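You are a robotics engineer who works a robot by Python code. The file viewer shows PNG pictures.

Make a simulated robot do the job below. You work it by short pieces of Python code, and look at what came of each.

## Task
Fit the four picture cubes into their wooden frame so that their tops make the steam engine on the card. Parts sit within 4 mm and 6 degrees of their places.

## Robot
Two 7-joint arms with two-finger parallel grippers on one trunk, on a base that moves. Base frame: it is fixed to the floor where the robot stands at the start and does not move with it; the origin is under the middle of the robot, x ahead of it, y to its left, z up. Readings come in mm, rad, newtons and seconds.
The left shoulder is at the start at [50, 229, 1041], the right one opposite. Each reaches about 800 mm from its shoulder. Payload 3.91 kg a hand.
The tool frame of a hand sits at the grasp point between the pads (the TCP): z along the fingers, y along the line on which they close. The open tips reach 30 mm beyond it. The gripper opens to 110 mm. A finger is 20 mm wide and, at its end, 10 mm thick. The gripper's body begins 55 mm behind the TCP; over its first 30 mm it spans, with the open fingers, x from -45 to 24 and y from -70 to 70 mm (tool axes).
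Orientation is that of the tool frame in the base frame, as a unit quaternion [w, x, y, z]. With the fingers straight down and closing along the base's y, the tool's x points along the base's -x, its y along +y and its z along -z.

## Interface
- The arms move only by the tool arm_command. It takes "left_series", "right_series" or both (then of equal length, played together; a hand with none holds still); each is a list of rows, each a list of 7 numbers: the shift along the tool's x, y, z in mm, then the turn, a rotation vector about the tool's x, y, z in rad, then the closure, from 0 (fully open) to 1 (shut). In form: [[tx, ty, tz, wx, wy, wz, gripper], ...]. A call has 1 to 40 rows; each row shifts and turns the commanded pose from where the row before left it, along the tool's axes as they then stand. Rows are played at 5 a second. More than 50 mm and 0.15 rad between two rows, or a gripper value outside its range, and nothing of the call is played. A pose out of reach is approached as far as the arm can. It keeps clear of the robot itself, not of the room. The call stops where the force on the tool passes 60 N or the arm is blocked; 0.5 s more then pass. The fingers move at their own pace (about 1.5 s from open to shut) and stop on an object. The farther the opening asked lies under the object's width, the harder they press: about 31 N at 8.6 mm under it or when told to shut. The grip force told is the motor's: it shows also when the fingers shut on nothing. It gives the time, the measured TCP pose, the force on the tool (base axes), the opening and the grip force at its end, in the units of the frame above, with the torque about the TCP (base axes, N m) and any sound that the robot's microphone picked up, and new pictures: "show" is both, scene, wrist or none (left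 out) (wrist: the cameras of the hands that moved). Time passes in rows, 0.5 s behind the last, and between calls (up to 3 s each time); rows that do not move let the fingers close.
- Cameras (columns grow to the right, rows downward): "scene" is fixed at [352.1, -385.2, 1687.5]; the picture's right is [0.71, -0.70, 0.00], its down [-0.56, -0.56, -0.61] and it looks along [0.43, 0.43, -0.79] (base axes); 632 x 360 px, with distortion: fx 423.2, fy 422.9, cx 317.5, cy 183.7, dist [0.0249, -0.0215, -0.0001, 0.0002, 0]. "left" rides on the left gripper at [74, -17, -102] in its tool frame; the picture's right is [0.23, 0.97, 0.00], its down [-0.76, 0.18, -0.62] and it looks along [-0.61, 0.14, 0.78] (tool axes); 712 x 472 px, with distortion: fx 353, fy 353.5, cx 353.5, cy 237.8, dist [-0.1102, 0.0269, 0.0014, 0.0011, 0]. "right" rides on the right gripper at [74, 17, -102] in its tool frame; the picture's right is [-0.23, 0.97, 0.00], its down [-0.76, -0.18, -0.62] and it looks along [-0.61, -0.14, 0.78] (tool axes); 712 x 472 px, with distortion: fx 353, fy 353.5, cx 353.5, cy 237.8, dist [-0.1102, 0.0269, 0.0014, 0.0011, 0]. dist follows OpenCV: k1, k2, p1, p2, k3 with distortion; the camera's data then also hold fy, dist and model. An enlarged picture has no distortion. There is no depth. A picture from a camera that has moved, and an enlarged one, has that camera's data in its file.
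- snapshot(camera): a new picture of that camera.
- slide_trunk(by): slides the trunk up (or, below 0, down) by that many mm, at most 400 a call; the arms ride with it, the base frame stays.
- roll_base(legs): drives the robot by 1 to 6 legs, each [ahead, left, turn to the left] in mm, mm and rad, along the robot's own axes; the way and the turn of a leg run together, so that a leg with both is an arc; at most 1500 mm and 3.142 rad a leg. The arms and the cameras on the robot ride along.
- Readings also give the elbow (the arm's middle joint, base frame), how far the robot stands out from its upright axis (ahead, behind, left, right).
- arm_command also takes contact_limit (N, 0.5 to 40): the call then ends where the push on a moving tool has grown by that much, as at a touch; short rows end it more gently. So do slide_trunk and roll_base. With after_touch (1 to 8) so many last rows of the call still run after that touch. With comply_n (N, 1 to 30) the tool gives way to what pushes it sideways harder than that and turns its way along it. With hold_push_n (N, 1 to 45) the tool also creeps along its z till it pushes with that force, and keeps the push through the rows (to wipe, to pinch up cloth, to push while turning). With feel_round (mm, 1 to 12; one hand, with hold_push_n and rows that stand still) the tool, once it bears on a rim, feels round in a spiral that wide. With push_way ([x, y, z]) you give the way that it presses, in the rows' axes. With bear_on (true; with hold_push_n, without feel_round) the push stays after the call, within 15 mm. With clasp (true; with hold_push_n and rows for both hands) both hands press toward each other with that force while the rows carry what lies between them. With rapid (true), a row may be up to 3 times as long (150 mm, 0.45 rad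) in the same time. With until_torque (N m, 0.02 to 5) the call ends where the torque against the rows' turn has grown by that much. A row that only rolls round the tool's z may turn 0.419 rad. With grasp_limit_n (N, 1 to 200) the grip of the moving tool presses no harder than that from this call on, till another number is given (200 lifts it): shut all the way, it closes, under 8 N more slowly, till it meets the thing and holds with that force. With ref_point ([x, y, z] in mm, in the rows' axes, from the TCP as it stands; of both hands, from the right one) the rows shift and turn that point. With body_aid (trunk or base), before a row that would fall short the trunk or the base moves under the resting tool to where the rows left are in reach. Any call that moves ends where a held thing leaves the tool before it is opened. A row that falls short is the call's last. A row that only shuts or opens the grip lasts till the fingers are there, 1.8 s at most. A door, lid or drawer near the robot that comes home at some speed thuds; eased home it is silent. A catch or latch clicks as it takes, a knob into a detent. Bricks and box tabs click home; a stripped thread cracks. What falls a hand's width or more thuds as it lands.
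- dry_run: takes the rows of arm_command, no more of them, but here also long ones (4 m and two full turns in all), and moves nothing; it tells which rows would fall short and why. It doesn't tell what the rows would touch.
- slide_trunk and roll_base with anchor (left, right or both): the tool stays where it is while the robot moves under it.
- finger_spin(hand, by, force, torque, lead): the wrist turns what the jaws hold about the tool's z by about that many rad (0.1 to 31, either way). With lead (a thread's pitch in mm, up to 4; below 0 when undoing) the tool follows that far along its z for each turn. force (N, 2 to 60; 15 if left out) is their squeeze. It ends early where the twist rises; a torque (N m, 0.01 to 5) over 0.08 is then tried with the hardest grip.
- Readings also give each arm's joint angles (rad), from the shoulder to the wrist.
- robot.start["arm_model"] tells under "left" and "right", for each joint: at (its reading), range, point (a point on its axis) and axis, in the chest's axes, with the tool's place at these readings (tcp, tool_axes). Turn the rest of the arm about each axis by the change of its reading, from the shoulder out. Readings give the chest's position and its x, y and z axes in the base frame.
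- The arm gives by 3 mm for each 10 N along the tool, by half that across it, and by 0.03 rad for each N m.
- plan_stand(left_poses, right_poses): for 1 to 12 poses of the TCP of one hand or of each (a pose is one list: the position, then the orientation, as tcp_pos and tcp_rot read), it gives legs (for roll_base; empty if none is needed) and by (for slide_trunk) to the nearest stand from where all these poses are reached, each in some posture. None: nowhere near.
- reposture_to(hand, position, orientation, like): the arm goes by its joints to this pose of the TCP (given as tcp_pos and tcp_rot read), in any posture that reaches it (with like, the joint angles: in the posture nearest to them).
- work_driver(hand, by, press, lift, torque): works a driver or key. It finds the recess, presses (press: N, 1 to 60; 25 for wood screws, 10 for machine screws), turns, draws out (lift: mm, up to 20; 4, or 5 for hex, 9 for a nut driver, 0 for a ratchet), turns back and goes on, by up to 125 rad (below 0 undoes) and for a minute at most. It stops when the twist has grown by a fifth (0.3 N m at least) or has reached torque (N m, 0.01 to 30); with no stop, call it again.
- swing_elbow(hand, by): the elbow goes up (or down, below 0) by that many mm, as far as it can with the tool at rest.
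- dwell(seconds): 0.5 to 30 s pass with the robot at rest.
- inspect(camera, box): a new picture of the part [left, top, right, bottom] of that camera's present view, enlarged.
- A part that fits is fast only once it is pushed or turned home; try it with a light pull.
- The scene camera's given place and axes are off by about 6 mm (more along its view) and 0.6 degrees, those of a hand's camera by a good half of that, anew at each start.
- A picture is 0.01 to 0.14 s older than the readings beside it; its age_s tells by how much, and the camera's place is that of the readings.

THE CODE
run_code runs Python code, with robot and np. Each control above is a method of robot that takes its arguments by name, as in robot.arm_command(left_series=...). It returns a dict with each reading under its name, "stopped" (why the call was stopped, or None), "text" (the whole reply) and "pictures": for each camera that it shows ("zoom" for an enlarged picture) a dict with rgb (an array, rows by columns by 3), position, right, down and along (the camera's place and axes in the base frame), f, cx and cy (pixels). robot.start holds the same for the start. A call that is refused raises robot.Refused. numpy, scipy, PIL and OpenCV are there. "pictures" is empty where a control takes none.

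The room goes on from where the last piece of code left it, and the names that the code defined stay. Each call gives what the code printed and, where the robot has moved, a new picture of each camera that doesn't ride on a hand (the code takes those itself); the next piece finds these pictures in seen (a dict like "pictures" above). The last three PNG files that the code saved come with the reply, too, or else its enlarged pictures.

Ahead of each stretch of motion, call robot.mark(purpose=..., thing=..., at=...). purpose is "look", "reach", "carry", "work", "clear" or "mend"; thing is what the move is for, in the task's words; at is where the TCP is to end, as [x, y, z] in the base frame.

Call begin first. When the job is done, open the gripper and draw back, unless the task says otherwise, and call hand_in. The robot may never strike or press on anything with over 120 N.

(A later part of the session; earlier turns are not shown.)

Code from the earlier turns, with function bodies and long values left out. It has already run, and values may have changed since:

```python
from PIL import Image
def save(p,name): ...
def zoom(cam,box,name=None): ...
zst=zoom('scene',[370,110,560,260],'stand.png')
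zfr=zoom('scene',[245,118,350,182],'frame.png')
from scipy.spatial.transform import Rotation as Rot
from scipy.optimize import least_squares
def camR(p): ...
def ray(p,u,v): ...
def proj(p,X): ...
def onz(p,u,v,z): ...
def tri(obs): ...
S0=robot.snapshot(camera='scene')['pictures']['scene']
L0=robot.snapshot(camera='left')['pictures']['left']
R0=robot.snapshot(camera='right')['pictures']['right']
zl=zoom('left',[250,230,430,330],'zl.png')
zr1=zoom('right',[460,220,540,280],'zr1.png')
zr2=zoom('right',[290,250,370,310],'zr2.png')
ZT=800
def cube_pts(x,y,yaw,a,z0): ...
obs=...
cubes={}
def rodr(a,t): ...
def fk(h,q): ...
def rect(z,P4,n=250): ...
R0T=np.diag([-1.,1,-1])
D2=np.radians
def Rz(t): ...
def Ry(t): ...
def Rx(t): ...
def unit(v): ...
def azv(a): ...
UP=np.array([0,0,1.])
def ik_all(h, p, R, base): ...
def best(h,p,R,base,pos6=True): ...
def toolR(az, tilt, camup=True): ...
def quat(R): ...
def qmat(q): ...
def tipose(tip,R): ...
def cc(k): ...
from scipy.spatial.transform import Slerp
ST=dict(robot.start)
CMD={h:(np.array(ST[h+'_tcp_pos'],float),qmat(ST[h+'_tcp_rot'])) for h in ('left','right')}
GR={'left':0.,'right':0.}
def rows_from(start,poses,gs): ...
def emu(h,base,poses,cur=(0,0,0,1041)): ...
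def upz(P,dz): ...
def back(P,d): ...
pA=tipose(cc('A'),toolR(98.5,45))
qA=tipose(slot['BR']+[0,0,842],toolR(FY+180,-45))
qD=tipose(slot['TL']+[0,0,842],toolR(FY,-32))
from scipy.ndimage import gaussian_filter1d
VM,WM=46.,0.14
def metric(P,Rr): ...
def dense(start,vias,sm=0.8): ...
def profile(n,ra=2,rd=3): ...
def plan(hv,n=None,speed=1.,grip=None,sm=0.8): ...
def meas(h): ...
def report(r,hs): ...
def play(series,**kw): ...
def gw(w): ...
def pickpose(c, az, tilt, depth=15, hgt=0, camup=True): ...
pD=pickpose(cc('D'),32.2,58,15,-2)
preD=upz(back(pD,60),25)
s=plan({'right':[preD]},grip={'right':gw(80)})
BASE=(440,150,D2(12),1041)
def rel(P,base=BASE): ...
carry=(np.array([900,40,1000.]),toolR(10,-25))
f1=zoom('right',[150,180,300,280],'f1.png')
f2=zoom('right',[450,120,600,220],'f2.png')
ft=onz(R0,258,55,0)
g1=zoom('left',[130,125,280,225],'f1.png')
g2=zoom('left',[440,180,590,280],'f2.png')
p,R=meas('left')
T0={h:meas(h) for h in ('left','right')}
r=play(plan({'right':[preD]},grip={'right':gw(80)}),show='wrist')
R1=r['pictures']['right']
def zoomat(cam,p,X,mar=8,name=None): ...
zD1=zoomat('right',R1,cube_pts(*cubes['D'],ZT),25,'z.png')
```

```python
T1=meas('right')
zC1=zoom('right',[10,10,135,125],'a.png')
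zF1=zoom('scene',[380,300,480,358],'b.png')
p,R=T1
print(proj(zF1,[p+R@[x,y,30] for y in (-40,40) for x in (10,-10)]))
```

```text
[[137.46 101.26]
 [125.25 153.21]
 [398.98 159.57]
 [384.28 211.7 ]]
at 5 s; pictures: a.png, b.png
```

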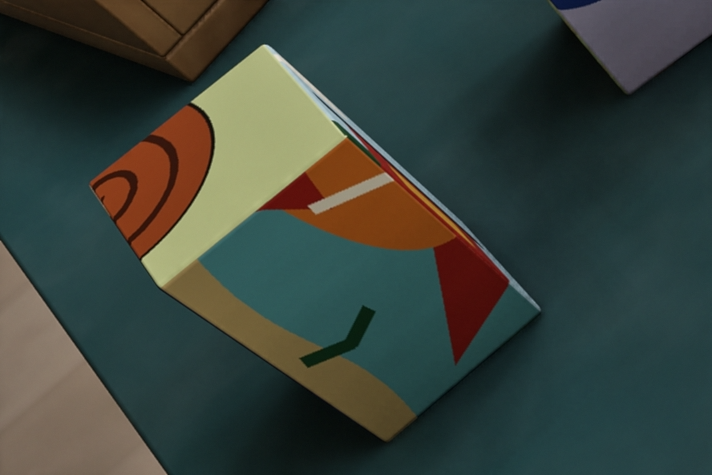

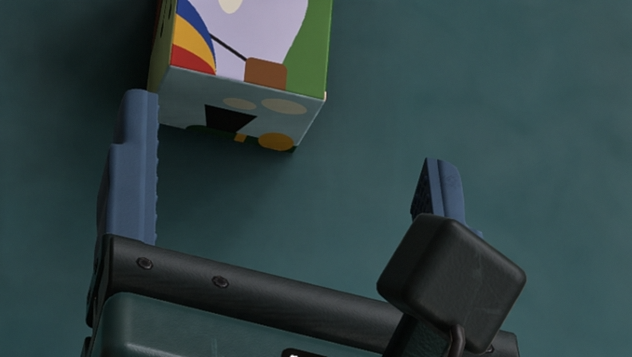

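```python
PAR={'scene':np.zeros(6),'right':np.zeros(6),'left':np.zeros(6),'ZT':np.array([800.]),'a':np.array([50.]),
     'A':cubes['A'][:3].copy(),'B':cubes['B'][:3].copy(),'C':cubes['C'][:3].copy(),'D':cubes['D'][:3].copy(),
     'F':np.array([865,206,D2(-4.6)]),'Fd':np.array([122.,104,30,6]),'tip':np.array([10.,0,30])}
PRI={'scene':(np.zeros(6),np.array([4,4,6,.007,.007,.007])),'right':(np.zeros(6),np.array([2.5,2.5,3,.005,.005,.005])),'left':(np.zeros(6),np.array([2.5,2.5,3,.005,.005,.005])),
     'Fd':(np.array([122.,104,30,6]),np.array([10,10,10,3.])),'tip':(np.array([10.,0,30]),np.array([.5,.7,.5]))}
def corr(p,c):
    Rc=camR(p); q=dict(p); q['position']=np.array(p['position'])+Rc.T@c[:3]
    Rn=Rot.from_rotvec(c[3:]).as_matrix()@Rc; q['right'],q['down'],q['along']=Rn; return q
def frame_pts(P):
    x,y,t=P['F']; o,i,h,fl=P['Fd']; z=P['ZT'][0]; out=[]
    for s,zz in ((o,h),(o,0),(i,h),(i,fl),(o,fl)):
        for (a,b) in [(-1,-1),(1,-1),(1,1),(-1,1)]: out.append(np.array([x,y,z+zz])+Rz(t)@[a*s/2,b*s/2,0])
    return np.array(out)
def CU(k): return lambda P:cube_pts(*P[k],P['a'][0],P['ZT'][0])
def TIP(T,w): return lambda P:np.array([T[0]+T[1]@[sx*P['tip'][0],sy*(w/2+P['tip'][1]),P['tip'][2]] for sy in (-1,1) for sx in (1,-1)])
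OBS=[]
def add(name,pic,cam,fn,o,sig=2.,view=None):
    if view and view not in PAR: PAR[view]=np.zeros(6); PRI[view]=(np.zeros(6),np.array([.3,.3,.3,.001,.001,.001]))
    OBS.append((name,{k:v for k,v in pic.items() if k!='rgb'},cam,fn,list(o),np.array(list(o.values()),float),sig,view))
def solve(verbose=True,free=None):
    keys=free or list(PAR); sz=[len(PAR[k]) for k in keys]
    def un(x):
        P=dict(PAR); P.update(zip(keys,np.split(x,np.cumsum(sz)[:-1]))); return P
    def one(P,o):
        n,p,cam,fn,idx,uv,sig,view=o
        return proj(corr(p,P[cam]+(P[view] if view else 0)),fn(P)[idx])-uv
    def f(x):
        P=un(x); return np.concatenate([(one(P,o)/o[6]).ravel() for o in OBS]+[(P[k]-m)/s for k,(m,s) in PRI.items()])
    s=least_squares(f,np.concatenate([PAR[k] for k in keys]),x_scale='jac',loss='soft_l1',f_scale=2); PAR.update(un(s.x))
    sd=dict(zip(keys,np.split(np.sqrt(np.diag(np.linalg.pinv(s.jac.T@s.jac))),np.cumsum(sz)[:-1])))
    if verbose:
        print('res',{o[0]:round(float(np.abs(one(PAR,o)).max()),1) for o in OBS})
        for k in keys:
            if k.startswith('v'): continue
            v=PAR[k].copy(); e=sd[k].copy()
            if len(v)==6: v[3:]=np.degrees(v[3:]); e[3:]=np.degrees(e[3:])
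            if len(v)==3 and k!='tip': v[2]=np.degrees(v[2]); e[2]=np.degrees(e[2])
            print(k,v,'+-',e)
for k,(z,o) in obs.items(): add('s'+k,z,'scene',CU(k),o,1.5)
add('sF',zfr,'scene',frame_pts,{0:(300,296),1:(497,171),2:(339,34),3:(145,149),4:(303,335),5:(496,211),7:(150,190),8:(304,275),9:(473,169),10:(336,50),11:(170,151)},1.5)
add('r0C',zr1,'right',CU('C'),{0:(305,302),4:(229,143),3:(550,329),5:(145,318),7:(458,166)},2,'v0')
add('r0D',zr2,'right',CU('D'),{0:(358,281),4:(367,110),1:(197,401),5:(217,228),7:(534,221)},2,'v0')
add('l0F',zl,'left',frame_pts,{4:(88,193),0:(66,273),3:(419,328),7:(419,264)},2,'vl0')
add('rf1',f1,'right',TIP(T0['right'],110),{0:(409,54),1:(491,211)},3); add('rf2',f2,'right',TIP(T0['right'],110),{2:(199,90),3:(195,277)},3)
add('lf1',g1,'left',TIP(T0['left'],110),{0:(465,95),1:(465,285)},3); add('lf2',g2,'left',TIP(T0['left'],110),{2:(211,88),3:(127,244)},3)
add('r1D',zD1,'right',CU('D'),{0:(191,331),1:(441,273),2:(404,73),3:(176,131),4:(263,434),5:(464,393)},2,'v1')
add('r1C',zC1,'right',CU('C'),{0:(160,288),1:(347,137),2:(265,43),3:(88,186),4:(387,443),5:(542,310)},3,'v1')
add('r1F',zC1,'right',frame_pts,{4:(191,82)},3,'v1'); add('r1B',zC1,'right',CU('B'),{4:(628,95)},3,'v1')
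add('sT1',zF1,'scene',TIP(T1,80.2),{0:(157,93),2:(426,157),3:(411,208)},2.5)
solve()
```

```text
res {'sA': 1.2, 'sB': 1.2, 'sC': 1.3, 'sD': 1.8, 'sF': 2.7, 'r0C': 1.6, 'r0D': 4.1, 'l0F': 13.2, 'rf1': 1.5, 'rf2': 1.6, 'lf1': 0.9, 'lf2': 1.0, 'r1D': 2.3, 'r1C': 2.0, 'r1F': 3.2, 'r1B': 0.4, 'sT1': 3.9}
scene [-1.12  1.82  3.3   0.31  0.56  0.61] +- [2.45 2.48 1.68 0.14 0.15 0.13]
right [-3.58  1.07  0.52 -0.1  -0.18  0.  ] +- [0.33 0.43 1.04 0.09 0.09 0.11]
left [-2.9  -2.48  0.13 -0.11 -0.03 -0.12] +- [0.64 0.59 1.04 0.17 0.2  0.13]
ZT [817.71] +- [1.16]
a [49.23] +- [0.14]
A [1001.08  179.2     9.29] +- [1.74 1.35 0.44]
B [836.18 -16.52 -27.15] +- [1.1  0.81 0.36]
C [720.62 -18.14 -20.88] +- [0.92 0.77 0.27]
D [ 721.5  -292.82  -57.16] +- [0.67 0.45 0.23]
F [838.33 195.28  -3.6 ] +- [1.47 1.18 0.22]
Fd [118.86 101.91  30.34   6.  ] +- [0.47 0.65 0.66 3.  ]
tip [ 9.69  0.34 30.03] +- [0.13 0.36 0.44]
at 5 s; pictures: none, as the robot has not moved
```

```python
OBS[:]=[o for o in OBS if o[0]!='l0F']
add('l0F',zl,'left',frame_pts,{4:(88,193),0:(70,257),3:(419,328),7:(419,264)},2,'vl0')
solve()
ZT=PAR['ZT'][0]
def cc(k): return np.array([*PAR[k][:2],PAR['ZT'][0]+PAR['a'][0]/2])
Sc=corr(S0,PAR['scene'])
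print('table',[onz(Sc,*q,ZT) for q in [(246,142),(413,86),(625,316),(352,359),(550,359)]])
zc=corr(zst,PAR['scene'])
print('stand base',[onz(zc,*q,ZT+3) for q in [(184,180),(297,331),(412,277),(309,158)]])
for q in [(408,185),(262,27)]: print([onz(zc,*q,zz) for zz in (1000,1030,1060)])
print('leg',onz(Sc,290,281,0),onz(corr(L0,PAR['left']),353,100,0))
pD=pickpose(cc('D'),np.degrees(PAR['D'][2])+90,58,15,-2); print(pD[0], CMD['right'][1].T@(pD[0]-CMD['right'][0]))
PC=CU('C')(PAR); Image.fromarray(rect(corr(zC1,PAR['right']+PAR['v1']),PC[[2,6,5,1]])).save('c.png')
```

```text
res {'sA': 1.2, 'sB': 1.3, 'sC': 1.3, 'sD': 1.8, 'sF': 2.1, 'r0C': 1.6, 'r0D': 4.1, 'rf1': 1.7, 'rf2': 1.4, 'lf1': 0.8, 'lf2': 1.0, 'r1D': 2.3, 'r1C': 2.0, 'r1F': 3.0, 'r1B': 0.2, 'sT1': 4.0, 'l0F': 1.4}
scene [-1.11  1.38  3.54  0.34  0.55  0.57] +- [2.44 2.46 1.67 0.14 0.15 0.13]
right [-3.58  1.11  0.57 -0.11 -0.18 -0.01] +- [0.33 0.43 1.04 0.09 0.09 0.1 ]
left [-2.73 -2.61  0.08 -0.04  0.02 -0.04] +- [0.63 0.59 1.05 0.17 0.2  0.13]
ZT [817.7] +- [1.15]
a [49.22] +- [0.14]
A [1001.07  178.75    9.25] +- [1.72 1.33 0.44]
B [836.19 -16.73 -27.19] +- [1.09 0.8  0.36]
C [720.68 -18.24 -20.92] +- [0.91 0.75 0.27]
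D [ 721.44 -292.87  -57.18] +- [0.66 0.45 0.23]
F [838.72 195.3   -3.73] +- [1.45 1.16 0.21]
Fd [118.89 101.93  29.67   6.  ] +- [0.46 0.65 0.58 3.  ]
tip [ 9.69  0.31 29.96] +- [0.13 0.36 0.44]
table [array([763.29, 328.94, 817.7 ]), array([1280.43,  154.27,  817.7 ]), array([1022.63, -598.87,  817.7 ]), array([ 555.99, -267.3 ,  817.7 ]), array([ 832.87, -533.41,  817.7 ])]
stand base [array([966.46, -80.43, 820.7 ]), array([ 901.79, -269.54,  820.7 ]), array([1034.45, -313.96,  820.7 ]), array([1087.35, -155.97,  820.7 ])]
[array([ 970.19, -277.88, 1000.  ]), array([ 943.07, -282.52, 1030.  ]), array([ 915.95, -287.16, 1060.  ])]
[array([1035.95,  -80.52, 1000.  ]), array([1005.95,  -93.81, 1030.  ]), array([ 975.95, -107.11, 1060.  ])]
leg [789.29 240.68   0.  ] [774.34 251.44   0.  ]
[ 691.65 -312.08  856.21] [-13.22  -9.43  53.35]
at 5 s; pictures: c.png
```

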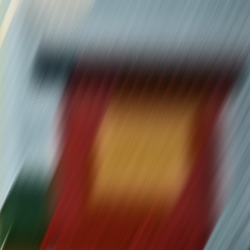

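```python
def pickpose(c,az,tilt,depth=15,hgt=0,camup=True):
    return tipose(np.array(c)-azv(az)*(PAR['a'][0]/2-depth)+UP*hgt,toolR(az,tilt,camup))
pD=pickpose(cc('D'),np.degrees(PAR['D'][2])+90,58,16,-3)
robot.mark(purpose='reach',thing='picture cube (engine top-left quarter)',at=[float(v) for v in pD[0]])
s=plan({'right':[upz(back(pD,28),8),pD]},speed=0.5)
s['right_series'].append([0,0,0,0,0,0,1.0])
r=play(s,show='wrist'); R2=r['pictures']['right']; save(R2,'r.png'); T2=meas('right')
zD2=zoomat('right',corr(R2,PAR['right']),CU('D')(PAR),15,'z.png')
```

```text
t 7.4 stopped None {}
  right pos [ 693.3 -311.5  858.1] err [ 0.48 -0.17  2.89] roterr(deg) [-0.09 -0.02 -0.06] F [0.5, -0.4, -0.3] w 49.1 gf 30.4 
   q [1.491, 0.855, -1.724, 1.098, -0.85, 0.457, -0.798] elbow [266.0, -447.6, 1023.3]
at 7 s; pictures: scene, r.png, z.png
```

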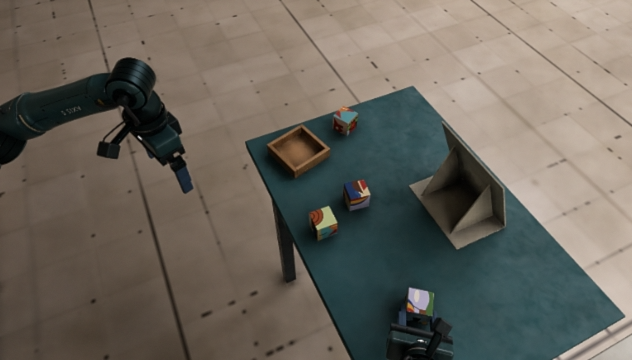

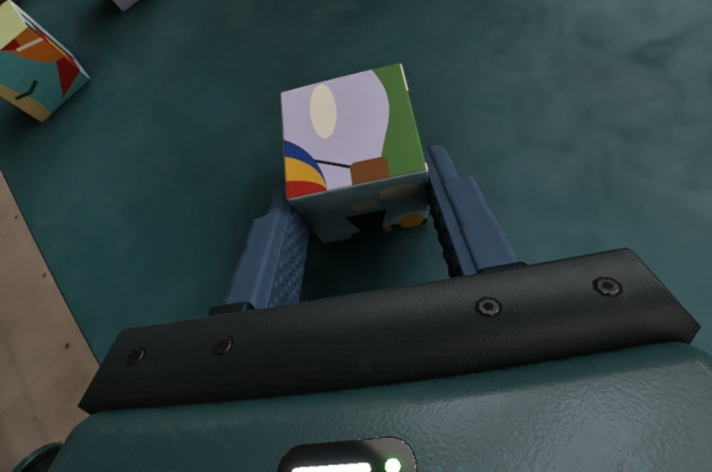

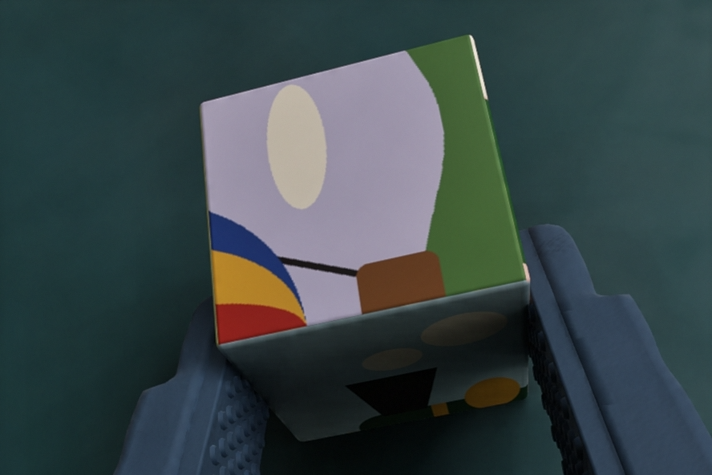

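```python
UNIT=cube_pts(0,0,0,1,-0.5)
def fit6(pic,cam,o,c0,Rc0,a=None):
    a=a or PAR['a'][0]; p=corr(pic,PAR[cam]); idx=list(o); uv=np.array(list(o.values()),float)
    f=lambda x:(proj(p,x[:3]+a*UNIT[idx]@(Rot.from_rotvec(x[3:]).as_matrix()@Rc0).T)-uv).ravel()
    s=least_squares(f,np.r_[c0,0,0,0],x_scale='jac')
    return s.x[:3],Rot.from_rotvec(s.x[3:]).as_matrix()@Rc0,np.degrees(s.x[3:]),np.abs(s.fun).max()
oD2={0:(217,346),1:(528,277),2:(472,35),3:(200,103),4:(300,442),5:(528,396)}
for a in (49.2,50):
    c,Rc,dv,e=fit6(zD2,'right',oD2,cc('D'),Rz(PAR['D'][2]),a); print(a,c,cc('D'),dv,e,'in tool',T2[1].T@(c-T2[0]))
def slots():
    x,y,t=PAR['F']; z=PAR['ZT'][0]+PAR['Fd'][3]+25; fx,fy=Rz(t)[:,0],Rz(t)[:,1]; c=np.array([x,y,z]); d=25.7
    return {'TL':c+d*fx+d*fy,'TR':c+d*fx-d*fy,'BL':c-d*fx+d*fy,'BR':c-d*fx-d*fy}
sl=slots(); FY=np.degrees(PAR['F'][2])
qD=tipose(sl['TL']+9*UP,toolR(FY,-32)); pB=tipose(cc('B')+8*UP,toolR(63,-15))
HC=np.array([760,150,1030.]); hB=tipose(HC,toolR(100,75))
pC=pickpose(cc('C'),159,45,14,-8); qC=tipose(sl['TR']+10*UP,toolR(FY+90,-45))
pA=pickpose(cc('A'),99.3,45,16,-3); qA=tipose(sl['BR']+9*UP,toolR(FY+180,-45))
hL=(HC+azv(100)*50,Rz(D2(10))@Rx(D2(-90))@R0T)
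print(hL[1])
for b in [(414,150,D2(12),1041),(414,170,D2(12),1041),(414,170,D2(12),1120),(420,180,D2(15),1120),(420,180,D2(15),1170)]:
    print(b,[(round(float(x[0]),2),int(x[3])) for x in [best('right',*P,b) for P in (qD,pB,hB,pC,qC,pA,qA)]+[best('left',*P,b) for P in [hL]+[(sl['BL']+55*UP,toolR(FY+k*90,0)) for k in range(4)]]])
    ps=[upz(pD,60)]+[rel(P,b) for P in (tipose(sl['TL']+110*UP,toolR(FY,-12)),qD,upz(qD,60),upz(pB,70),pB,hB,back(hB,50),back(pC,70),pC,upz(pC,70),upz(qC,70),qC,upz(qC,70),back(pA,80),pA,upz(pA,80),upz(qA,80),qA)]
    try: print(robot.dry_run(right_series=rows_from(CMD['right'],ps,[1]*len(ps)))['text'])
    except Exception as e: print(e); print(robot.dry_run(right_series=rows_from(CMD['right'],ps[:14],[1]*14))['text'])
```

```text
49.2 [ 722.55 -294.16  842.87] [ 721.44 -292.87  842.31] [-0.49  0.37  0.51] 1.8796154641039493 in tool [ 5.1   1.22 36.88]
50 [ 723.56 -293.27  840.74] [ 721.44 -292.87  842.31] [-0.49  0.37  0.51] 1.87961546502504 in tool [ 4.01  1.02 39.14]
[[-0.98 -0.    0.17]
 [-0.17  0.   -0.98]
 [ 0.   -1.   -0.  ]]
(414, 150, np.float64(0.20943951023931956), 1041) [(0.43, 546), (0.43, 365), (0.23, 290), (0.45, 369), (0.16, 530), (0.92, 525), (0.22, 286), (0.28, 303), (0.61, 434), (0.45, 434), (0.61, 434), (0.61, 434)]
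every row is in reach
(414, 170, np.float64(0.20943951023931956), 1041) [(0.42, 536), (0.42, 360), (0.23, 290), (0.42, 370), (0.21, 516), (0.91, 522), (0.15, 269), (0.28, 303), (0.57, 442), (0.43, 442), (0.57, 442), (0.57, 442)]
every row is in reach
(414, 170, np.float64(0.20943951023931956), 1120) [(0.5, 541), (0.48, 364), (0.22, 288), (0.53, 389), (0.24, 526), (0.95, 535), (0.22, 288), (0.33, 316), (0.57, 439), (0.36, 439), (0.57, 439), (0.57, 439)]
every row is in reach
(420, 180, np.float64(0.2617993877991494), 1120) [(0.53, 519), (0.44, 344), (0.17, 273), (0.51, 375), (0.27, 503), (0.99, 517), (0.15, 268), (0.35, 323), (0.49, 449), (0.34, 449), (0.49, 449), (0.49, 449)]
every row is in reach
(420, 180, np.float64(0.2617993877991494), 1170) [(0.54, 529), (0.49, 356), (0.2, 283), (0.62, 395), (0.27, 516), (1.03, 531), (0.24, 291), (0.42, 340), (0.49, 455), (0.31, 455), (0.49, 455), (0.49, 455)]
every row is in reach
at 7 s; pictures: scene
```

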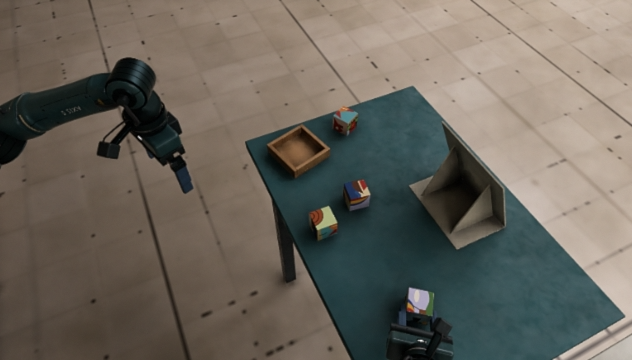

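```python
BASE=(385,160,D2(10),1111)
b=BASE
print([(round(float(x[0]),2),int(x[3])) for x in [best('right',*P,b) for P in (qD,pB,hB,pC,qC,pA,qA)]])
carry=rel(tipose(sl['TL']+150*UP,toolR(FY,-14)),BASE); print(carry[0])
s=plan({'right':[upz(pD,60),carry]}); d=robot.dry_run(**s)['text']; print(len(s['right_series']),d)
if d.startswith('every'):
    robot.mark(purpose='carry',thing='picture cube (engine top-left quarter)',at=[float(v) for v in carry[0]])
    r=play(s,show='wrist'); R3=r['pictures']['right']; save(R3,'r.png'); T3=meas('right'); print(ST['stands out'],ST['chest position'])
```

```text
[(0.39, 578), (0.51, 401), (0.36, 323), (0.52, 420), (0.16, 559), (0.83, 570), (0.32, 315)]
[491.07 -26.88 957.81]
14 every row is in reach
t 10.7 stopped None {}
  right pos [491.  -29.1 958.5] err [-0.07 -2.22  0.69] roterr(deg) [-0.03  0.11  0.2 ] F [-0.7, -0.6, -1.8] w 49.1 gf 30.9 
   q [2.082, 0.12, -2.112, 1.162, -0.695, 1.518, 1.051] elbow [322.7, -249.0, 1182.5]
[609.0, 295.0, 448.0, 323.0] [-1.0, 0.8, 1040.3]
at 11 s; pictures: scene, r.png
```

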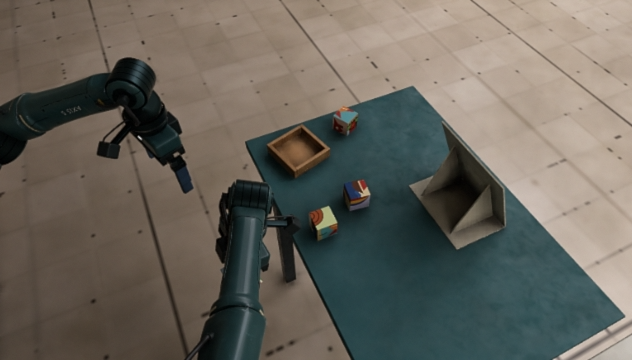

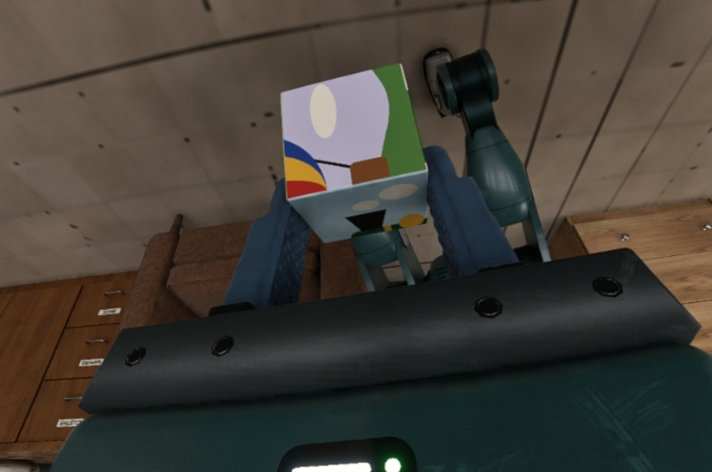

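```python
th=D2(10.5); V=np.array([[np.sin(th),-(1-np.cos(th))],[1-np.cos(th),np.sin(th)]])/th
leg=np.linalg.solve(V,[395,160]); print(leg)
robot.mark(purpose='carry',thing='picture cube (engine top-left quarter)',at=[883.,221.,1028.])
r=robot.slide_trunk(by=70); ST.update(r); print(r['stopped'],r['chest position'],r['right_tcp_pos'])
r=robot.roll_base(legs=[[float(leg[0]),float(leg[1]),float(th)]]); ST.update(r); print(r['text'])
for h in CMD: CMD[h]=meas(h)
print({k:v for k,v in r['pictures']['scene'].items() if k!='rgb'})
R4=robot.snapshot(camera='right')['pictures']['right']; save(R4,'r.png'); T4=meas('right')
L4=robot.snapshot(camera='left')['pictures']['left']; save(L4,'l.png')
```

```text
[408.55 123.36]
None [-0.1, 0.5, 1110.2] [491.2, -28.5, 1028.2]
t: 15.0
left_tcp_pos: [866.0, 441.5, 1132.0]
left_tcp_rot: [0.0, -0.09, 0.996, 0.0]
left_wrist_force: [0.4, 0.0, 0.6]
left_ft_torque: [0.0, -0.02, 0.0]
left_gripper_width: 109.8
left_gripper_force: 0.1
left_joint angles: [1.944, 0.581, -1.471, 1.339, -1.323, 1.934, -2.321]
left_elbow: [630.8, 593.1, 1211.3]
right_tcp_pos: [892.4, 222.5, 1028.4]
right_tcp_rot: [-0.003, 0.992, -0.026, -0.122]
right_wrist_force: [-0.7, -0.5, -0.8]
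right_ft_torque: [0.03, 0.02, 0.01]
right_gripper_width: 49.1
right_gripper_force: 31.3
right_joint angles: [2.082, 0.122, -2.112, 1.162, -0.696, 1.518, 1.049]
right_elbow: [769.9, -24.8, 1249.4]
trunk travel left (down, up): [-330.0, 173.0]
robot x, y, heading: [403.0, 163.1, 0.176]
stands out: [610.0, 295.0, 448.0, 323.0]
chest position: [403.2, 163.5, 1110.5]
chest axes: [[0.9837, 0.1799, -0.0003], [-0.1799, 0.9837, 0.0], [0.0003, 0.0001, 1.0]]
{'position': array([ 352.1, -385.2, 1687.5]), 'right': array([ 0.71, -0.7 ,  0.  ]), 'down': array([-0.56, -0.56, -0.61]), 'along': array([ 0.43,  0.43, -0.79]), 'f': 423.2, 'cx': 317.5, 'cy': 183.7, 'fy': 422.9, 'dist': array([ 0.02, -0.02, -0.  ,  0.  ,  0.  ]), 'model': 'radial', 'age_s': 0.047}
at 15 s; pictures: scene, r.png, l.png
```

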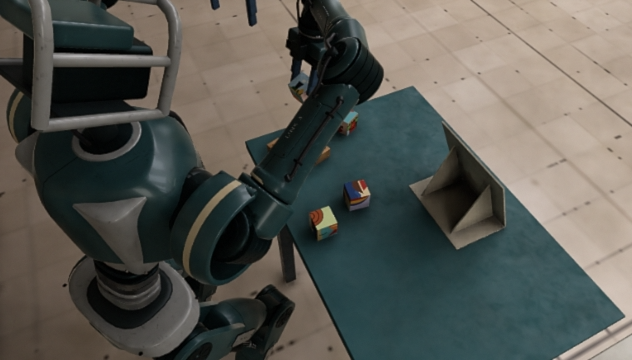

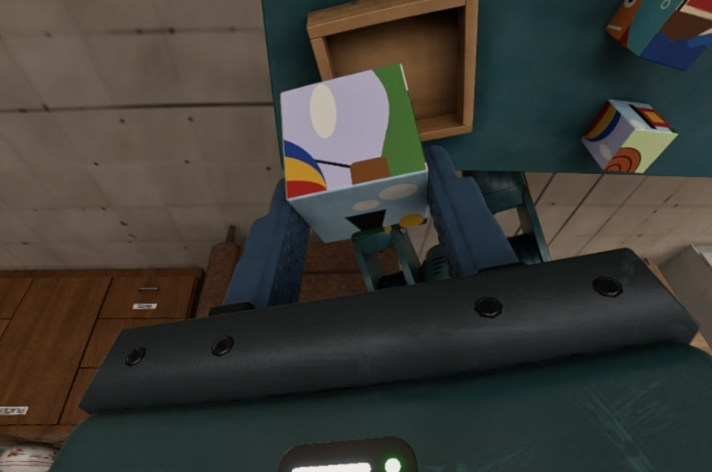

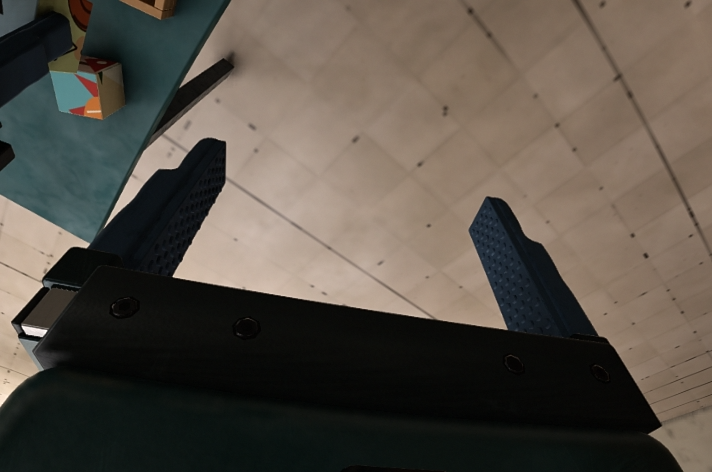

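```python
zF4=zoom('right',[280,0,500,146],'a.png')
zB4=zoom('right',[595,0,712,78]); zC4=zoom('right',[570,95,690,178])
Image.fromarray(np.hstack([zB4['rgb'],zC4['rgb']])).save('b.png')
zA4=zoom('left',[0,0,190,128]); zD4=zoom('right',[260,55,450,250])
Image.fromarray(np.hstack([zA4['rgb'],zD4['rgb']])).save('c.png')
print(proj(corr(zF4,PAR['right']),frame_pts(PAR)).round().tolist())
print(proj(corr(zB4,PAR['right']),CU('B')(PAR)).round().tolist())
print(proj(corr(zC4,PAR['right']),CU('C')(PAR)).round().tolist())
print(proj(corr(zA4,PAR['left']),CU('A')(PAR)).round().tolist())
print(proj(corr(zA4,PAR['left']),frame_pts(PAR))[[2,6,10]].round().tolist())
```

```text
[[586.0, 421.0], [616.0, -49.0], [79.0, 93.0], [203.0, 500.0], [562.0, 365.0], [580.0, -90.0], [84.0, 45.0], [200.0, 443.0], [558.0, 403.0], [573.0, 8.0], [126.0, 124.0], [223.0, 474.0], [540.0, 358.0], [547.0, -28.0], [127.0, 83.0], [220.0, 428.0], [566.0, 376.0], [586.0, -82.0], [83.0, 54.0], [200.0, 454.0]]
[[534.0, 386.0], [938.0, -29.0], [626.0, -125.0], [255.0, 321.0], [321.0, 245.0], [641.0, -139.0], [357.0, -228.0], [66.0, 183.0]]
[[407.0, 424.0], [629.0, 203.0], [371.0, 190.0], [176.0, 416.0], [270.0, 271.0], [454.0, 52.0], [218.0, 37.0], [56.0, 261.0]]
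[[198.0, 246.0], [247.0, 406.0], [408.0, 443.0], [374.0, 290.0], [306.0, 217.0], [342.0, 363.0], [486.0, 397.0], [462.0, 256.0]]
[[593.0, 113.0], [636.0, 103.0], [567.0, 67.0]]
at 15 s; pictures: a.png, b.png, c.png
```

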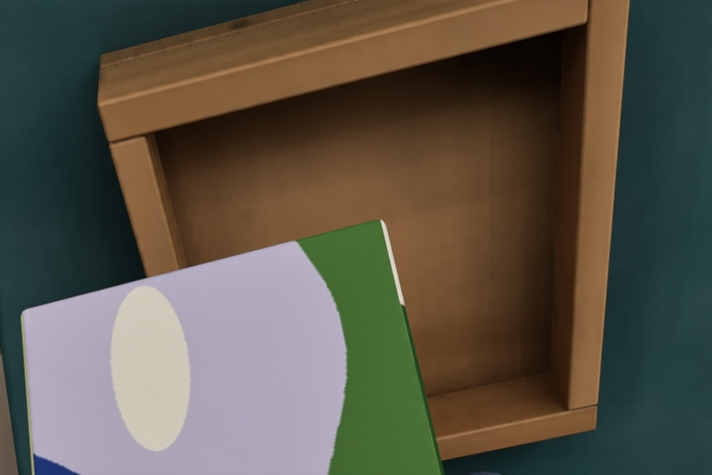

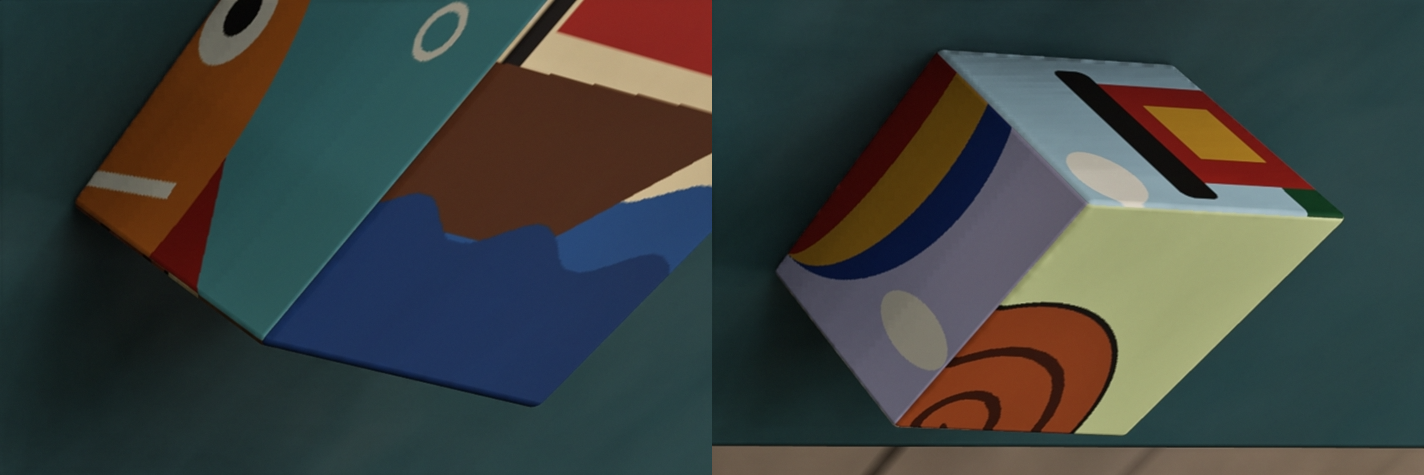

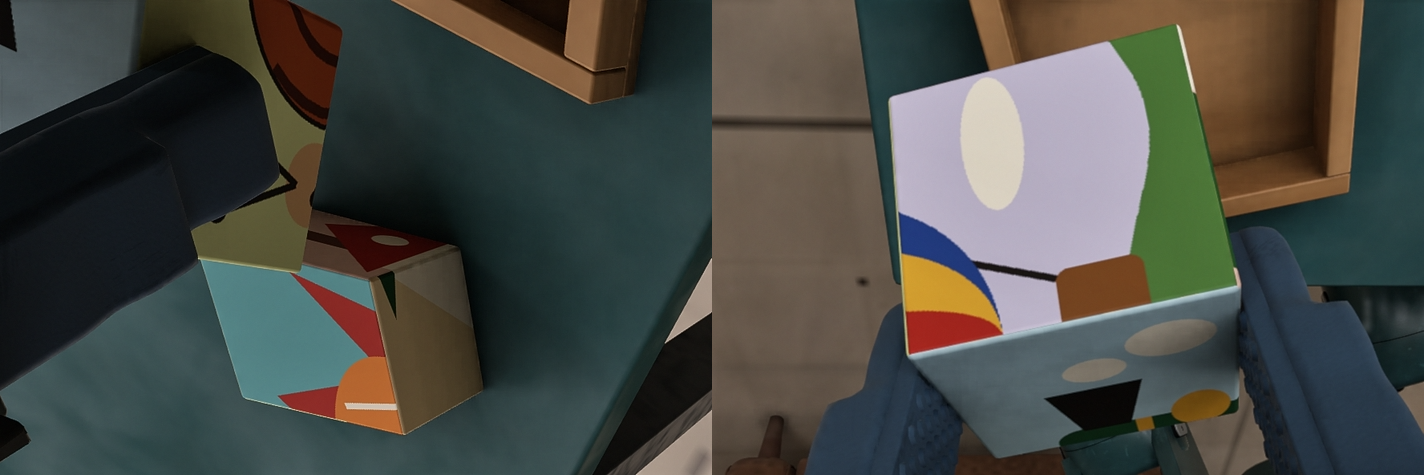

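```python
add('r4F',zF4,'right',frame_pts,{0:(596,429),2:(98,106),6:(101,55),8:(567,409),9:(587,22),10:(144,135),12:(551,371),18:(100,66)},2,'v4')
add('r4B',zB4,'right',CU('B'),{0:(540,407),3:(261,342),7:(75,203)},3,'v4')
add('r4C',zC4,'right',CU('C'),{0:(1127-712,435),1:(1345-712,218),2:(1088-712,205),3:(894-712,427),5:(1173-712,65),6:(940-712,50),7:(776-712,271)},2.5,'v4')
add('l4A',zA4,'left',CU('A'),{1:(243,398),2:(405,435),3:(370,281),6:(484,389),7:(459,247)},2,'vl4')
add('l4F',zA4,'left',frame_pts,{2:(591,104),6:(634,94),10:(564,58)},2,'vl4')
HN={'D':T2[1].T@Rz(PAR['D'][2])}
PAR['hD']=np.array([5,1,37,0,0,0.]); PRI['hD']=(np.array([5,0,37,0,0,0.]),np.array([10,.7,10,.01,.03,.01]))
def inhand(k,P=None):
    P=P or PAR; return P['h'+k][:3],Rot.from_rotvec(P['h'+k][3:]).as_matrix()@HN[k]
def HELD(k,T):
    def f(P):
        c,R=inhand(k,P); return T[0]+(c+P['a'][0]*UNIT@R.T)@T[1].T
    return f
add('r2hD',zD2,'right',HELD('D',T2),oD2,2)
add('r4hD',zD4,'right',HELD('D',T4),{0:(908-712,356),1:(1240-712,285),2:(1180-712,24),3:(888-712,97),4:(996-712,459),5:(1240-712,411)},2)
print(proj(corr(zA4,PAR['left']),HELD('D',T4)(PAR)).round().tolist())
solve()
zS4=zoom('scene',[262,62,362,120],'a.png'); print(proj(corr(zS4,PAR['scene']),HELD('D',T4)(PAR)).round().tolist())
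```

```text
[[98.0, 229.0], [-265.0, 75.0], [9.0, 138.0], [285.0, 259.0], [135.0, -82.0], [-257.0, -277.0], [35.0, -132.0], [328.0, 13.0]]
res {'sA': 1.5, 'sB': 1.8, 'sC': 1.3, 'sD': 2.1, 'sF': 2.4, 'r0C': 1.5, 'r0D': 4.0, 'rf1': 2.0, 'rf2': 2.2, 'lf1': 0.8, 'lf2': 1.2, 'r1D': 2.2, 'r1C': 1.8, 'r1F': 4.0, 'r1B': 0.5, 'sT1': 4.3, 'l0F': 0.9, 'r4F': 2.2, 'r4B': 2.5, 'r4C': 2.3, 'l4A': 1.4, 'l4F': 1.2, 'r2hD': 4.9, 'r4hD': 5.3}
scene [-1.31 -1.56  4.15  0.57  0.56  0.61] +- [2.11 1.9  1.28 0.1  0.12 0.09]
right [-3.52  1.38 -0.19 -0.11 -0.13  0.1 ] +- [0.25 0.39 0.75 0.08 0.06 0.07]
left [-2.04 -1.99 -0.46 -0.21  0.26 -0.01] +- [0.4  0.46 0.79 0.13 0.12 0.1 ]
ZT [818.99] +- [0.71]
a [49.12] +- [0.09]
A [997.69 176.41   9.26] +- [0.66 0.61 0.32]
B [834.15 -17.73 -27.13] +- [0.39 0.43 0.27]
C [719.11 -19.21 -20.84] +- [0.37 0.38 0.2 ]
D [ 720.44 -293.21  -57.08] +- [0.44 0.37 0.21]
F [836.22 193.11  -3.78] +- [0.49 0.42 0.12]
Fd [118.44 101.61  29.59   7.74] +- [0.27 0.33 0.36 0.99]
tip [ 9.72  0.48 29.76] +- [0.12 0.27 0.44]
hD [ 5.78  0.6  35.85  0.43 -0.46 -0.38] +- [0.43 0.22 0.82 0.35 0.3  0.23]
[[257.0, 60.0], [339.0, 123.0], [366.0, 198.0], [287.0, 137.0], [166.0, 141.0], [246.0, 206.0], [278.0, 278.0], [200.0, 215.0]]
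at 15 s; pictures: a.png
```

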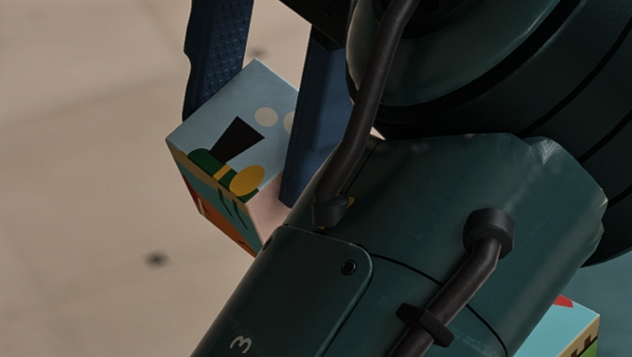

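```python
for T,p in ((T0['right'],R0),(T1,R1),(T1,zD1),(T2,R2),(T2,zD2),(T3,R3),(T4,R4),(T4,zD4),(T4,zF4)):
    print(T[1].T@(p['position']-T[0]),np.degrees(Rot.from_matrix(T[1].T@camR(p).T).as_rotvec()))
r=robot.snapshot(camera='right'); print(r.keys())
```

```text
[  74.4   16.3 -102.1] [-27.5  -34.53  98.75]
[  72.59   17.93 -103.49] [-27.31 -34.59  98.74]
[  72.59   17.93 -103.49] [-27.31 -34.59  98.74]
[  72.58   17.62 -101.71] [-27.51 -34.45  98.7 ]
[  72.58   17.62 -101.71] [-27.51 -34.45  98.7 ]
[  73.49   16.94 -102.37] [-27.39 -34.51  98.71]
[  73.05   16.96 -101.72] [-27.38 -34.6   98.82]
[  73.05   16.96 -101.72] [-27.38 -34.6   98.82]
[  73.05   16.96 -101.72] [-27.38 -34.6   98.82]
dict_keys(['stopped', 'text', 'taken', 'pictures'])
at 15 s; pictures: none, as the robot has not moved
```

```python
MT={'right':(np.array([73.6,17.1,-102.2]),Rot.from_rotvec(D2([-27.42,-34.54,98.74])).as_matrix()),
    'left':(np.array([73.6,-17.1,-102.2]),None)}
MT['left']=(MT['left'][0],np.diag([1,-1,1])@MT['right'][1]@np.diag([-1,1,1]))
print(np.degrees(Rot.from_matrix(MT['left'][1].T@T0['left'][1].T@camR(L0).T).as_rotvec()))
def canon(pic,T,h):
    q=dict(pic); q['position']=T[0]+T[1]@MT[h][0]; q['right'],q['down'],q['along']=(T[1]@MT[h][1]).T; return q
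def bestT(pic,h):
    T=meas(h); R2_=camR(pic).T@MT[h][1].T; Rm=Rot.from_matrix([T[1],R2_]).mean().as_matrix()
    return ((T[0]+pic['position']-Rm@MT[h][0])/2,Rm)
for i,o in enumerate(OBS):
    T={'rf1':T0['right'],'rf2':T0['right'],'lf1':T0['left'],'lf2':T0['left'],'r2hD':T2,'r4hD':T4}.get(o[0])
    if T: OBS[i]=(o[0],canon(o[1],T,o[2]))+o[2:]
VS=np.array([.6,.6,.6,.0015,.0015,.0015])
for k in PRI:
    if k.startswith('v'): PRI[k]=(np.zeros(6),VS)
def add(name,pic,cam,fn,o,sig=2.,view=None):
    if view and view not in PAR: PAR[view]=np.zeros(6); PRI[view]=(np.zeros(6),VS)
    OBS[:]=[x for x in OBS if x[0]!=name]
    OBS.append((name,{k:v for k,v in pic.items() if k!='rgb'},cam,fn,list(o),np.array(list(o.values()),float),sig,view))
add('s4hD',zS4,'scene',HELD('D',T4),{0:(256,58),4:(165,140),7:(200,215)},2.5)
add('l4hD',zA4,'left',HELD('D',T4),{3:(301,272),7:(343,30)},3,'vl4')
solve()
def slots(d=None):
    x,y,t=PAR['F']; z=PAR['ZT'][0]+PAR['Fd'][3]+24.8; fx,fy=Rz(t)[:,0],Rz(t)[:,1]; c=np.array([x,y,z]); d=d or (PAR['Fd'][1]-49.6)/2
    return {'TL':c+d*fx+d*fy,'TR':c+d*fx-d*fy,'BL':c-d*fx+d*fy,'BR':c-d*fx-d*fy}
# engine normal and picture-up in each cube's own axes
ENG={'D':([0,-1,0],[0,0,1]),'A':([0,-1,0],[0,0,-1]),'C':([1,0,0],[0,1,0])}
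def place(k,c):
    n,u=map(np.array,ENG[k]); fx=Rz(PAR['F'][2])[:,0]
    Rw=np.c_[UP,fx,np.cross(UP,fx)]@np.c_[n,u,np.cross(n,u)].T
    ch,Rh=inhand(k); R=Rw@Rh.T; return (np.array(c)-R@ch,R)
hov=place('D',slots(23)['TL']+34*UP); print(hov[0],hov[1])
s=plan({'right':[upz(hov,30),hov]},speed=0.8); print(len(s['right_series']),robot.dry_run(**s)['text'])
```

```text
[-0.03  0.1  -0.14]
res {'sA': 1.4, 'sB': 1.9, 'sC': 1.3, 'sD': 1.8, 'sF': 2.3, 'r0C': 1.5, 'r0D': 3.8, 'rf1': 1.5, 'rf2': 1.4, 'lf1': 0.9, 'lf2': 0.9, 'r1D': 1.6, 'r1C': 2.0, 'r1F': 3.2, 'r1B': 0.1, 'sT1': 2.8, 'l0F': 1.1, 'r4F': 2.2, 'r4B': 3.5, 'r4C': 2.5, 'l4A': 1.5, 'l4F': 0.9, 'r2hD': 2.0, 'r4hD': 2.5, 's4hD': 1.5, 'l4hD': 3.3}
scene [-1.92 -1.63  3.68  0.52  0.5   0.53] +- [2.04 1.91 1.3  0.11 0.12 0.08]
right [-4.39  1.07 -0.86 -0.07 -0.18  0.  ] +- [0.28 0.44 0.75 0.09 0.08 0.08]
left [-0.58 -1.99  0.15 -0.1   0.39  0.11] +- [0.48 0.52 0.78 0.14 0.15 0.11]
ZT [819.88] +- [0.7]
a [49.17] +- [0.1]
A [998.66 176.22   9.18] +- [0.72 0.53 0.32]
B [834.65 -17.76 -27.24] +- [0.43 0.4  0.27]
C [719.55 -19.13 -20.91] +- [0.41 0.39 0.2 ]
D [ 720.36 -293.02  -57.18] +- [0.48 0.4  0.21]
F [837.09 193.21  -3.84] +- [0.54 0.41 0.12]
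Fd [118.43 101.55  29.57   7.84] +- [0.28 0.33 0.36 0.99]
tip [ 9.75  0.6  29.49] +- [0.12 0.25 0.5 ]
hD [ 7.17 -0.2  35.17  0.4  -0.51 -0.33] +- [0.34 0.19 0.71 0.27 0.28 0.19]
[873.83 213.94 920.25] [[ 0.85 -0.07 -0.52]
 [-0.06 -1.    0.03]
 [-0.52  0.01 -0.85]]
6 every row is in reach
at 15 s; pictures: scene
```

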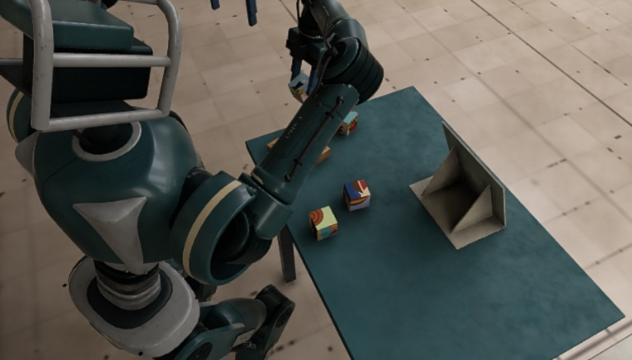

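```python
def mark(purpose,thing,P): robot.mark(purpose=purpose,thing=thing,at=[float(v) for v in P[0]])
mark('carry','picture cube (engine top-left quarter)',place('D',slots()['TL']))
r=play(s,show='wrist'); R5=r['pictures']['right']; save(R5,'r.png'); T5=bestT(R5,'right'); print(T5[0]-CMD['right'][0])
zF5=zoomat('right',corr(R5,PAR['right']),np.vstack([frame_pts(PAR),HELD('D',T5)(PAR)]),8,'a.png')
print(proj(corr(zF5,PAR['right']),frame_pts(PAR)).round().tolist())
```

```text
t 16.7 stopped None {}
  right pos [873.2 215.6 921.4] err [-0.63  1.66  1.15] roterr(deg) [ 0.11 -0.08 -0.33] F [0.4, -0.3, -0.5] w 49.1 gf 30.6 
   q [1.799, 0.122, -2.124, 1.063, -0.63, 1.552, 0.972] elbow [796.7, -20.2, 1170.1]
[-0.55  1.06  1.13]
[[532.0, 297.0], [645.0, -44.0], [76.0, 117.0], [225.0, 363.0], [511.0, 233.0], [597.0, -134.0], [75.0, 25.0], [218.0, 301.0], [512.0, 289.0], [587.0, 12.0], [129.0, 138.0], [240.0, 349.0], [497.0, 241.0], [557.0, -55.0], [125.0, 71.0], [235.0, 301.0], [517.0, 249.0], [609.0, -112.0], [75.0, 48.0], [220.0, 317.0]]
at 17 s; pictures: scene, r.png, a.png
```

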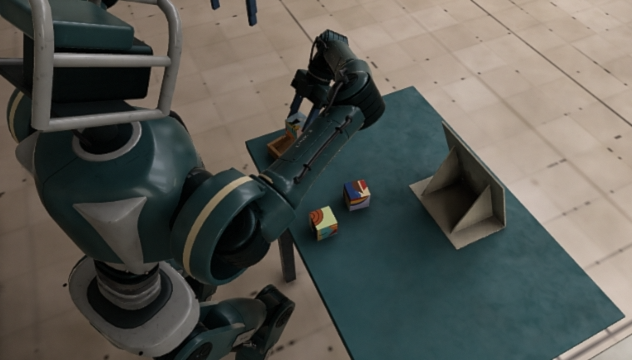

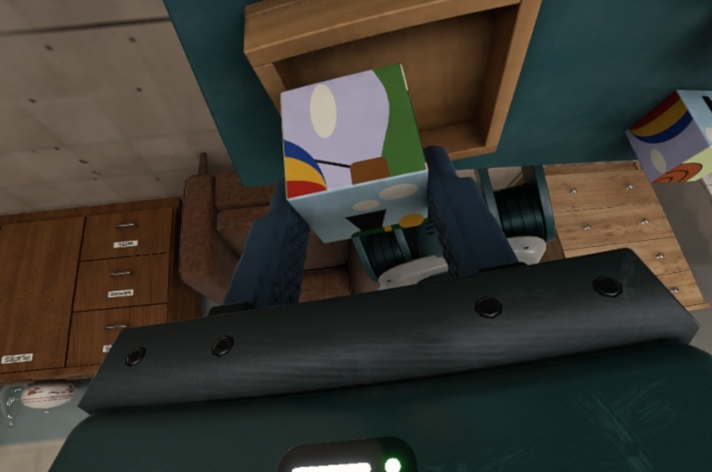

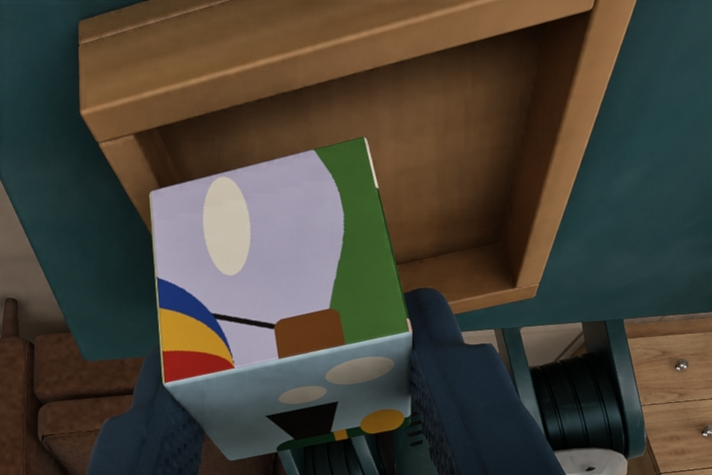

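```python
add('r5F',zF5,'right',frame_pts,{0:(535,297),2:(80,112),6:(79,21),8:(516,288),9:(592,10),10:(133,133),12:(501,243),18:(79,44)},1.5,'v5')
solve()
def visT(pic,h,view):
    q=corr(pic,PAR[view]); R=camR(q).T@MT[h][1].T; R=Rot.from_matrix(R).as_matrix(); return (q['position']-R@MT[h][0],R)
def relF(k,T):
    ch,Rh=inhand(k); c=T[0]+T[1]@ch; x,y,t=PAR['F']; Rt=place(k,[0,0,0])[1]
    return Rz(-t)@(c-[x,y,PAR['ZT'][0]+PAR['Fd'][3]+24.8]),np.degrees(Rz(-t)@Rot.from_matrix(T[1]@Rt.T).as_rotvec())
V5=visT(R5,'right','v5'); print(relF('D',V5),relF('D',T5),relF('D',CMD['right']))
```

```text
res {'sA': 1.4, 'sB': 1.9, 'sC': 1.3, 'sD': 1.8, 'sF': 2.3, 'r0C': 1.4, 'r0D': 3.8, 'rf1': 2.0, 'rf2': 1.7, 'lf1': 0.9, 'lf2': 0.9, 'r1D': 1.6, 'r1C': 2.1, 'r1F': 3.3, 'r1B': 0.3, 'sT1': 3.0, 'l0F': 1.3, 'r4F': 2.3, 'r4B': 3.4, 'r4C': 2.5, 'l4A': 1.6, 'l4F': 1.2, 'r2hD': 2.1, 'r4hD': 2.3, 's4hD': 1.1, 'l4hD': 3.0, 'r5F': 2.4}
scene [-2.06 -1.69  4.13  0.54  0.49  0.54] +- [2.04 1.9  1.25 0.1  0.12 0.08]
right [-4.36  1.14 -0.5  -0.11 -0.17  0.05] +- [0.28 0.42 0.7  0.09 0.08 0.07]
left [-0.51 -1.96  0.45 -0.13  0.41  0.11] +- [0.46 0.5  0.76 0.14 0.14 0.11]
ZT [819.65] +- [0.62]
a [49.15] +- [0.09]
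A [998.51 176.05   9.18] +- [0.7  0.5  0.32]
B [834.6  -17.84 -27.23] +- [0.42 0.39 0.27]
C [719.54 -19.21 -20.9 ] +- [0.4  0.37 0.2 ]
D [ 720.42 -293.01  -57.15] +- [0.46 0.4  0.21]
F [837.01 193.03  -3.89] +- [0.52 0.37 0.11]
Fd [118.47 101.43  29.48   8.25] +- [0.26 0.27 0.3  0.51]
tip [ 9.73  0.5  29.5 ] +- [0.12 0.24 0.49]
hD [ 7.05 -0.22 35.37  0.4  -0.45 -0.36] +- [0.33 0.19 0.68 0.27 0.28 0.19]
(array([22.19, 24.23, 34.86]), array([ 0.13, -0.16, -0.08])) (array([22.26, 24.34, 34.82]), array([ 0.08, -0.13, -0.18])) (array([22.84, 23.23, 33.71]), array([ 0.02, -0.06,  0.08]))
at 17 s; pictures: none, as the robot has not moved
```

```python
def fpos(a,b,c):
    x,y,t=PAR['F']; return np.array([x,y,PAR['ZT'][0]+PAR['Fd'][3]+24.8])+Rz(t)@[a,b,c]
s=plan({'right':[place('D',fpos(23,22.5,12)),place('D',fpos(26.6,25.3,2)),place('D',fpos(26.6,25.3,-1))]},n=9,sm=0.03)
r=play(s,show='wrist',contact_limit=6); R6=r['pictures']['right']; T6=bestT(R6,'right'); print(relF('D',T6))
zF6=zoomat('right',corr(R6,PAR['right']),np.vstack([frame_pts(PAR),HELD('D',T6)(PAR)]),8,'a.png')
print(proj(corr(zF6,PAR['right']),frame_pts(PAR)).round().tolist())
zS6=zoom('scene',[245,112,350,176],'b.png')
```

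```text
t 19.0 stopped None {}
  right pos [878.5 216.3 886.8] err [0.74 0.56 1.27] roterr(deg) [ 0.12 -0.14 -0.25] F [0.3, -0.9, 0.2] w 49.1 gf 30.5 
   q [1.726, 0.099, -2.14, 1.007, -0.66, 1.522, 0.937] elbow [799.6, -12.4, 1150.1]
(array([27.56, 25.1 ,  0.06]), array([ 0.12, -0.15, -0.27]))
[[515.0, 387.0], [659.0, 112.0], [55.0, 262.0], [199.0, 448.0], [492.0, 318.0], [604.0, 4.0], [52.0, 155.0], [192.0, 381.0], [495.0, 382.0], [594.0, 160.0], [109.0, 276.0], [216.0, 436.0], [479.0, 330.0], [560.0, 83.0], [105.0, 201.0], [209.0, 386.0], [499.0, 337.0], [619.0, 33.0], [53.0, 183.0], [194.0, 399.0]]
at 19 s; pictures: scene, a.png, b.png
```

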